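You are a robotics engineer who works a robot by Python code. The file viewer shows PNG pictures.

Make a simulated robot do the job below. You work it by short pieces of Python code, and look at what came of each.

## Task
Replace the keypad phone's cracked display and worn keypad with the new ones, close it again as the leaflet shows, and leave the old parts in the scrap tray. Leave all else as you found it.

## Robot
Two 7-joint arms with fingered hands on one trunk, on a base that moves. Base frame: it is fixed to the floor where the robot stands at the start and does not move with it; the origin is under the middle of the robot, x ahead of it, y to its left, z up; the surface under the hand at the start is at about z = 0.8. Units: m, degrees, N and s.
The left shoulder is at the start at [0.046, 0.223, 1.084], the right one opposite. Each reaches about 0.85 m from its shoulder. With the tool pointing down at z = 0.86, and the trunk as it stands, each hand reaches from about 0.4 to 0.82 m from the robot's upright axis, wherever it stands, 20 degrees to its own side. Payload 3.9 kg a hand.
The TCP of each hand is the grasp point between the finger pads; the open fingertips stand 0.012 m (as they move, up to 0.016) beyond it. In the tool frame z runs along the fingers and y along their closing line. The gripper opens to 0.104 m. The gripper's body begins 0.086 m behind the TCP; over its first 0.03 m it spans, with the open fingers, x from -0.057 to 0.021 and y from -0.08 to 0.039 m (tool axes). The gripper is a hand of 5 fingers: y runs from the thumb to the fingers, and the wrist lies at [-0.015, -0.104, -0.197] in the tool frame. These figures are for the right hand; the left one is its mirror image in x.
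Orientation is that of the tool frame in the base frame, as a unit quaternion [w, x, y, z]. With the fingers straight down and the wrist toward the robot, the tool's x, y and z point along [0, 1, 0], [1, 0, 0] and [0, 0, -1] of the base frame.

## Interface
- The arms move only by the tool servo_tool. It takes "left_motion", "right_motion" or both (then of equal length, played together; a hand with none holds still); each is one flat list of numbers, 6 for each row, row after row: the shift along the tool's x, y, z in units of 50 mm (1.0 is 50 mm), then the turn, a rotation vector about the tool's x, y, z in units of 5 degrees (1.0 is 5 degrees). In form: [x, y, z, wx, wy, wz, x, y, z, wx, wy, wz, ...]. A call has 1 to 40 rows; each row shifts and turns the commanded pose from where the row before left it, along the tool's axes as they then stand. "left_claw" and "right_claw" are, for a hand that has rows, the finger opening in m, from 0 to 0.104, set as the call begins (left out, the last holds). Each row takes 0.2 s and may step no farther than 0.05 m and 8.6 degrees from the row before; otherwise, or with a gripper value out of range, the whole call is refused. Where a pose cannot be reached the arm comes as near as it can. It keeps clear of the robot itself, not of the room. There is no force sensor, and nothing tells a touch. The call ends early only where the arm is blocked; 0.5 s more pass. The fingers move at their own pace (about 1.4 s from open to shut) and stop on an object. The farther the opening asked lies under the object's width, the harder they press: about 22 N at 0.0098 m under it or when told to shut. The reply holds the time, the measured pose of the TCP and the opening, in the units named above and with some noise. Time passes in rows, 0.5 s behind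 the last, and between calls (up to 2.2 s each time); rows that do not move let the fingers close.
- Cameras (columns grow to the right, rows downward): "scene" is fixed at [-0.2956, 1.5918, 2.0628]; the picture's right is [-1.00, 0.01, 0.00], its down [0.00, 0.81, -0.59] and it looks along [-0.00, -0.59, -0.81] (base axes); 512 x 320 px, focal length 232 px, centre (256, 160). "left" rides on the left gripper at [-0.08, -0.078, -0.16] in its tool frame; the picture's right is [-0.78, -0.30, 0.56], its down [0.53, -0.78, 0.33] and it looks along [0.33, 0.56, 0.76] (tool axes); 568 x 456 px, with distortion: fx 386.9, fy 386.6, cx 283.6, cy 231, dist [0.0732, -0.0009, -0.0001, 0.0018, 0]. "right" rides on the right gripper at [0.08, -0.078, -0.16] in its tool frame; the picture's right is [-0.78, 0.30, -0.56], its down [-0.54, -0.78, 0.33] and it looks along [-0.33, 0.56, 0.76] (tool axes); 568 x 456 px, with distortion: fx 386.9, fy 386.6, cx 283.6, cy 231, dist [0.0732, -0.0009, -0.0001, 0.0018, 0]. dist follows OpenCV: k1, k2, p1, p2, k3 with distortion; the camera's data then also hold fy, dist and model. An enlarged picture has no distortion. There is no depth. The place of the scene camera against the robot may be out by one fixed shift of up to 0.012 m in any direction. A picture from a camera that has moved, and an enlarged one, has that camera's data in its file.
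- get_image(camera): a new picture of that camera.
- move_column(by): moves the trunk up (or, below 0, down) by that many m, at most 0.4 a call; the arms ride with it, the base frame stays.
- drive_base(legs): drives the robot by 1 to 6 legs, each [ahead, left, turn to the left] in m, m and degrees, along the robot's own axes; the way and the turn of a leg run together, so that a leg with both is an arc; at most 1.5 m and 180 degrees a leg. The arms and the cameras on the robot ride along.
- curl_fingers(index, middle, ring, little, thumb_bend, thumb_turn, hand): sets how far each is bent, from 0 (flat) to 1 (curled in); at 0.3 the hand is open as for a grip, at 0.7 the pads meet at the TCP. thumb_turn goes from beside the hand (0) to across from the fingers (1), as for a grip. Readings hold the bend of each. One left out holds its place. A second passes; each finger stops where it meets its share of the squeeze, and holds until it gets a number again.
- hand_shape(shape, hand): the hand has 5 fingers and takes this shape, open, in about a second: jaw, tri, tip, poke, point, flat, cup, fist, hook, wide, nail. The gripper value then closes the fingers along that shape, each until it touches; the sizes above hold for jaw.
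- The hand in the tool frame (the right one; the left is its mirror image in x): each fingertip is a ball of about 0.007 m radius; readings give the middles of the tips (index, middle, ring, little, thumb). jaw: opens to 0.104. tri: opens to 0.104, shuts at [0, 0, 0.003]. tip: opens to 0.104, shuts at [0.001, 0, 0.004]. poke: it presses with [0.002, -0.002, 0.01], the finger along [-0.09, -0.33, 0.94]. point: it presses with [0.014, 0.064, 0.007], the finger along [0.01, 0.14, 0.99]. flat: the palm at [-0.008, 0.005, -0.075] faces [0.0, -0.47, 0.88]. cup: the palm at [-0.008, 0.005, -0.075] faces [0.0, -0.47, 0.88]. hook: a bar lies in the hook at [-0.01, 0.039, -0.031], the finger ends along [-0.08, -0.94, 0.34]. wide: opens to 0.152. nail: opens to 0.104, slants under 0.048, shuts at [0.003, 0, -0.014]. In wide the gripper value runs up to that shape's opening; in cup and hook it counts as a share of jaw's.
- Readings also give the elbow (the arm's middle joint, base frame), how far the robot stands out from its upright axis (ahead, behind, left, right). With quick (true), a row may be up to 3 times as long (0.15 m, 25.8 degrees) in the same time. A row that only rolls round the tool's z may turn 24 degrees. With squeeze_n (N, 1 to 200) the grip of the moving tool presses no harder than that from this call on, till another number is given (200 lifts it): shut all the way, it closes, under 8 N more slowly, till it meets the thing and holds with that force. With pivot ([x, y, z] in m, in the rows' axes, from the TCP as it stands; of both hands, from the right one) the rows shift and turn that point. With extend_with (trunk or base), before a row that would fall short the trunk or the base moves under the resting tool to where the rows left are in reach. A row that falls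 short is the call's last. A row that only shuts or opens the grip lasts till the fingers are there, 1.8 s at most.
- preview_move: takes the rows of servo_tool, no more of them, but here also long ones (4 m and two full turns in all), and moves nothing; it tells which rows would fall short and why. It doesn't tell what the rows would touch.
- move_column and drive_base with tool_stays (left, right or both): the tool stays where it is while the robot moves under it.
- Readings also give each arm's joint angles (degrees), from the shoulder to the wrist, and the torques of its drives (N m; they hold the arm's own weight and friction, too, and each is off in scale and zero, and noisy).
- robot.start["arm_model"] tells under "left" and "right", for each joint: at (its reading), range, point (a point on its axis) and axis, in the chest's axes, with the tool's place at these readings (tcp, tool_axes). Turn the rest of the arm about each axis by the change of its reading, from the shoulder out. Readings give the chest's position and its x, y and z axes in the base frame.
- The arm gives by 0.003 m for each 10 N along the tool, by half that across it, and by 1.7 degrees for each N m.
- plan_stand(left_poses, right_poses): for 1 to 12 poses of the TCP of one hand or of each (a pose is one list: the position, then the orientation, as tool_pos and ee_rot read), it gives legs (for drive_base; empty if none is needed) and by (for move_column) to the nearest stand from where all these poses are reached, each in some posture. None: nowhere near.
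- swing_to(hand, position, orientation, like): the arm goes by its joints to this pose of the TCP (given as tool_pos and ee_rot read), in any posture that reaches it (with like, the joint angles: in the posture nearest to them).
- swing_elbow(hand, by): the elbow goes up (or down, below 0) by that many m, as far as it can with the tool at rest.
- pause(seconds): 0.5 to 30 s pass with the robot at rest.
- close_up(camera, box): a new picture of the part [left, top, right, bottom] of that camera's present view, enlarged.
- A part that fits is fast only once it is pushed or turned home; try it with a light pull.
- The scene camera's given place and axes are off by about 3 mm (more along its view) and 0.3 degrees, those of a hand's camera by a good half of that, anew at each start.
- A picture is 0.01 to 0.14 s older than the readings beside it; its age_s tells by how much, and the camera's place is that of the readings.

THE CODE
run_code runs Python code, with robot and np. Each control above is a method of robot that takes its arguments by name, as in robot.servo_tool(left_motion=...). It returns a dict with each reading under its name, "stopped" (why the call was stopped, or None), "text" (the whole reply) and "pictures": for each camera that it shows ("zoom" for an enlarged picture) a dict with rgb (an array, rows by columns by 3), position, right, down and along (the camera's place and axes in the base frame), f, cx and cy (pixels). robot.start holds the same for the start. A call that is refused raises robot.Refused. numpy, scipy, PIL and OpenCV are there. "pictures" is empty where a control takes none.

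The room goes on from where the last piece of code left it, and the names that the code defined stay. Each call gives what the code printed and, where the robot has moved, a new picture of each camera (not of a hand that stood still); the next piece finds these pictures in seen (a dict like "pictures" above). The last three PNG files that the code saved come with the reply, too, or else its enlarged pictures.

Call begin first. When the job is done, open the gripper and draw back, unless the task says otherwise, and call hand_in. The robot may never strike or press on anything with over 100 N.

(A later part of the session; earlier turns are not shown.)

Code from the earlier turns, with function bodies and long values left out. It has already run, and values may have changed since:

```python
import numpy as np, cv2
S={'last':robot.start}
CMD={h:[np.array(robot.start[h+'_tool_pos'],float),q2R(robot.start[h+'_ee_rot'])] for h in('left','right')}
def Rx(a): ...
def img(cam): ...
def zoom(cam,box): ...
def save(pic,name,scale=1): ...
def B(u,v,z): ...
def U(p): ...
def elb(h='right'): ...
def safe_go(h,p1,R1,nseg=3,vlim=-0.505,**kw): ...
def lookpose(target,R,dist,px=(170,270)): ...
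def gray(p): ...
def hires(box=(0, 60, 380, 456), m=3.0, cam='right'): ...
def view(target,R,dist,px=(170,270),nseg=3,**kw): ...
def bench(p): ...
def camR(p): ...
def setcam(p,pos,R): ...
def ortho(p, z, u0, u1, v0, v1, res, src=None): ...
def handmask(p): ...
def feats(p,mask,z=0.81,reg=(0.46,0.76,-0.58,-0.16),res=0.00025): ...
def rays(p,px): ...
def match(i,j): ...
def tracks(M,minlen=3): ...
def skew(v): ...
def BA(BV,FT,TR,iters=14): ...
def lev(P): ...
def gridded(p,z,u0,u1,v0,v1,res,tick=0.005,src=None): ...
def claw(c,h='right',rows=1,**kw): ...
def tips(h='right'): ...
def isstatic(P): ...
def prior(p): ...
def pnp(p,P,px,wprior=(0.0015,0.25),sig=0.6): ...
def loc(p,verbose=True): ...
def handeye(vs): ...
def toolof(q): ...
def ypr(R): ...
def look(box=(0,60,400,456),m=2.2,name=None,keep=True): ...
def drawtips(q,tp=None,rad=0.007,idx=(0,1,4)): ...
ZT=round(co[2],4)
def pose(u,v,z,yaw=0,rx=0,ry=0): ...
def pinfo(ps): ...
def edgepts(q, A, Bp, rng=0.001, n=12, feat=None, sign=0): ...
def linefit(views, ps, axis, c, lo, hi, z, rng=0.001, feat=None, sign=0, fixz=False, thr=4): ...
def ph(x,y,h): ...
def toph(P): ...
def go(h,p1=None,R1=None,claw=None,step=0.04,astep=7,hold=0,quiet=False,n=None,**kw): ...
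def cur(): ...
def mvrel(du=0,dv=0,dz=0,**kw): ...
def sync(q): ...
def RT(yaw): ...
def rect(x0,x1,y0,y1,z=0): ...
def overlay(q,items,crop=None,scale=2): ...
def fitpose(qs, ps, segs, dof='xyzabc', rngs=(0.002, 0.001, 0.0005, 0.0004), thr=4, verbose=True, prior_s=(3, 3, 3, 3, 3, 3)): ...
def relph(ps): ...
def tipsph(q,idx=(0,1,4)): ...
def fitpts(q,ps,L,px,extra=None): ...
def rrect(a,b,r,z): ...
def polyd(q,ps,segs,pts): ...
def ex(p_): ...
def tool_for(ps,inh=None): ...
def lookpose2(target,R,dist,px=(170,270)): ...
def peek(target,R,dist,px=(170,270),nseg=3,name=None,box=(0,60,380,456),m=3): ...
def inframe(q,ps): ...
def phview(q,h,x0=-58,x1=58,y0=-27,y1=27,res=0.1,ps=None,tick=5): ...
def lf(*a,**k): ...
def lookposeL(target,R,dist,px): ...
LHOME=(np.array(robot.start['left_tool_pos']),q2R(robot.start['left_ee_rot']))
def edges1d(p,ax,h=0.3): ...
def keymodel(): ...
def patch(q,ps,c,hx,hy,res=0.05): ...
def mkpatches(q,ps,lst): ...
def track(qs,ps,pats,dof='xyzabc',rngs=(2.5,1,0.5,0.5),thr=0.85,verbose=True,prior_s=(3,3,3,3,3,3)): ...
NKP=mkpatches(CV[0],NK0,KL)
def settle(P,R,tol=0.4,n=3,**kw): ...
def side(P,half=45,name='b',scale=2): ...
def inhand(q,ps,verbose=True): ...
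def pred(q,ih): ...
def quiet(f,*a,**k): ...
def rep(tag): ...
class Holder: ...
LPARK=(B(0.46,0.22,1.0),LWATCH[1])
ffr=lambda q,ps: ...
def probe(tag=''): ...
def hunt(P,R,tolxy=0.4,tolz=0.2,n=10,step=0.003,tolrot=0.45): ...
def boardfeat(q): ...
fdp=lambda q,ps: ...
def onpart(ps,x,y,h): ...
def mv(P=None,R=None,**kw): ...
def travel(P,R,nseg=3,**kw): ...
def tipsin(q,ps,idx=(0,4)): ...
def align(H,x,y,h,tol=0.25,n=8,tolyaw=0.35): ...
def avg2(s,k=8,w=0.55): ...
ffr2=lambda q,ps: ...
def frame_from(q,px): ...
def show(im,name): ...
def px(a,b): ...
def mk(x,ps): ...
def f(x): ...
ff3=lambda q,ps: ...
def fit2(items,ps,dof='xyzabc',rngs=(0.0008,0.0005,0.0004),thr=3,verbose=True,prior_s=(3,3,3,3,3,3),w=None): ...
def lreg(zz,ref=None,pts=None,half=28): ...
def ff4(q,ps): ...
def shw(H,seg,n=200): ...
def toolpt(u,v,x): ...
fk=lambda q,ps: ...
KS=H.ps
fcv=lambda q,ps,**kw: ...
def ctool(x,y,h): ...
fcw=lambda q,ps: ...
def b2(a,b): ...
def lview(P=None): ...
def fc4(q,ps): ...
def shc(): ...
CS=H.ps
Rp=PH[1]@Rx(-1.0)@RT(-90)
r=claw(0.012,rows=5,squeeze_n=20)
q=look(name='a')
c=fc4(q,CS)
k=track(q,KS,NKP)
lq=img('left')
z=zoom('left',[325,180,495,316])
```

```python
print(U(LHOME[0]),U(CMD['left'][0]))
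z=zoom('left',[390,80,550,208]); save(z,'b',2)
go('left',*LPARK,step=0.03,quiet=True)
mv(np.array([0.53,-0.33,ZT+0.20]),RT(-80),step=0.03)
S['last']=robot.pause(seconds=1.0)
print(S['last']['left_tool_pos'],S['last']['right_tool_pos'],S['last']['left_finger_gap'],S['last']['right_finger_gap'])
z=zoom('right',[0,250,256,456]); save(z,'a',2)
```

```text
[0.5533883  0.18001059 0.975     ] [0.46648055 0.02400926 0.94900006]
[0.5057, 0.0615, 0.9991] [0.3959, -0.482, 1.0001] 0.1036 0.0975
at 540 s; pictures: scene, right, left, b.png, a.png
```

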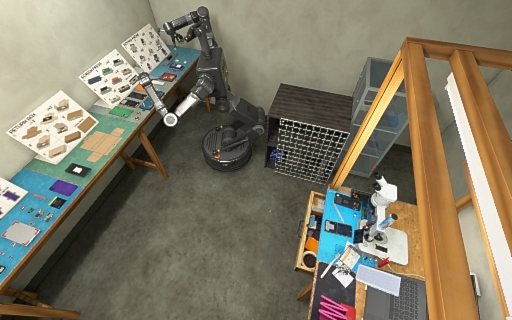

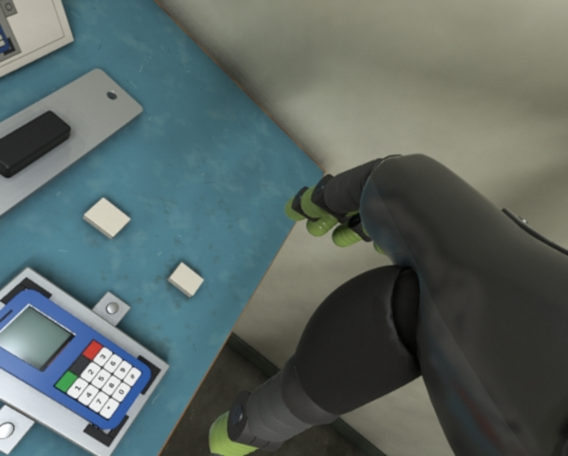

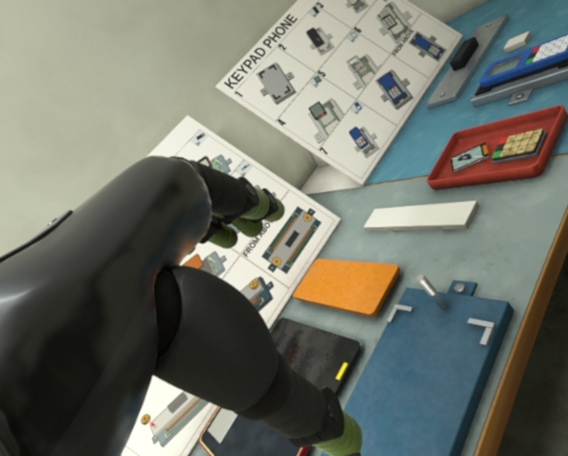

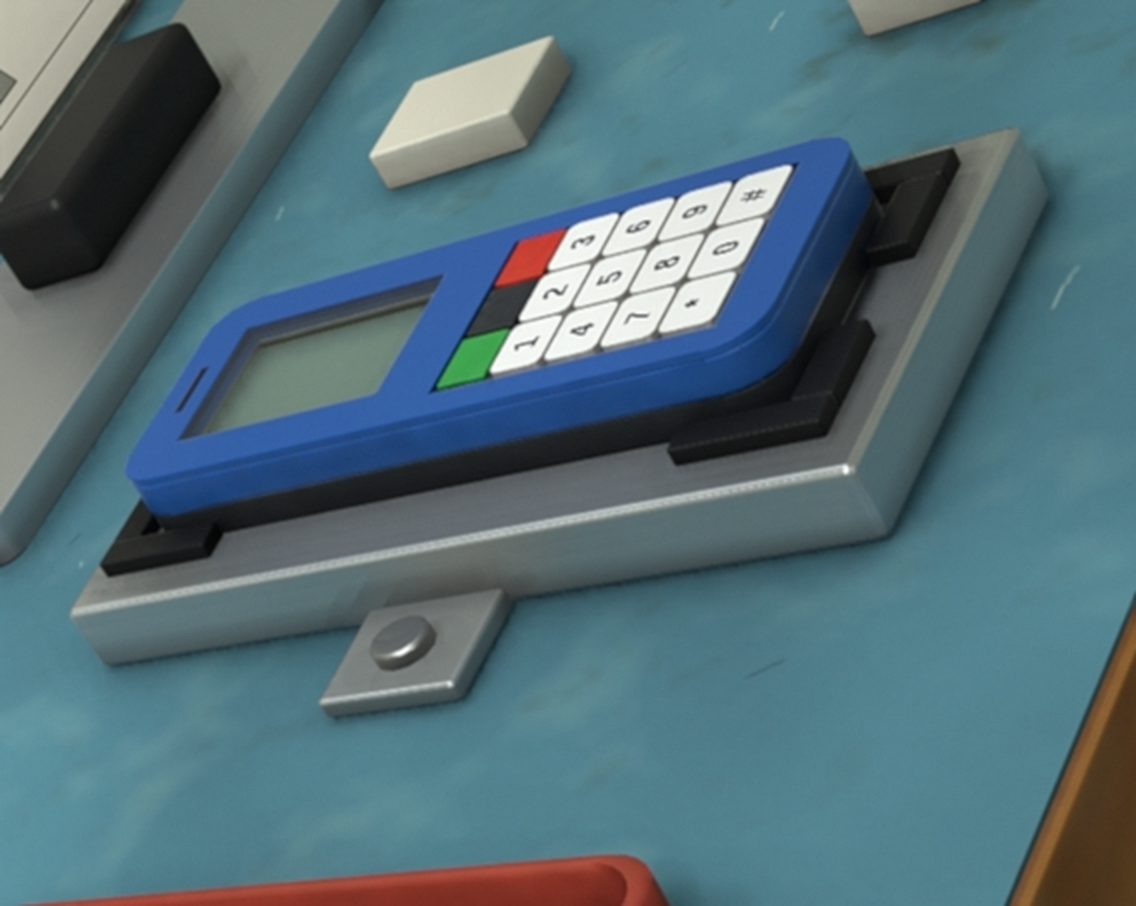

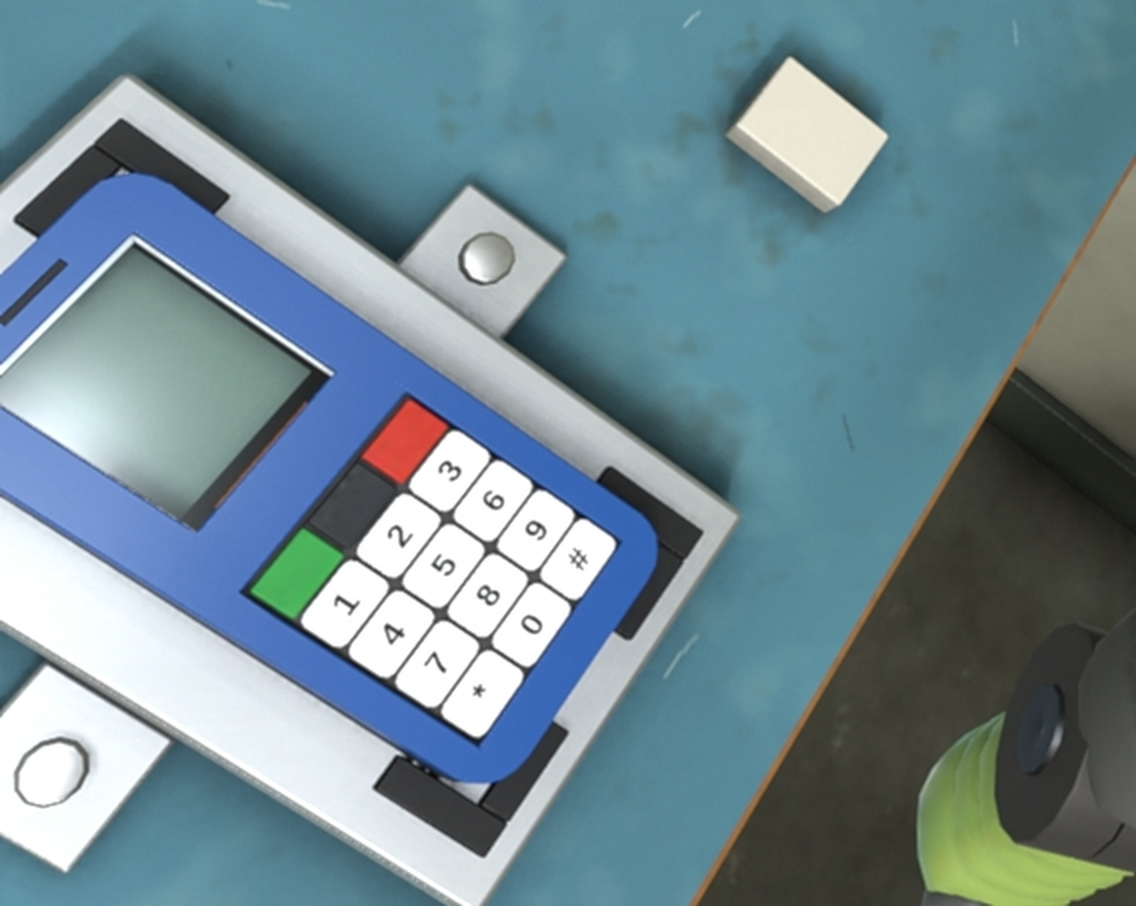

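Request:
hand_in()

```text
Handed in.
```

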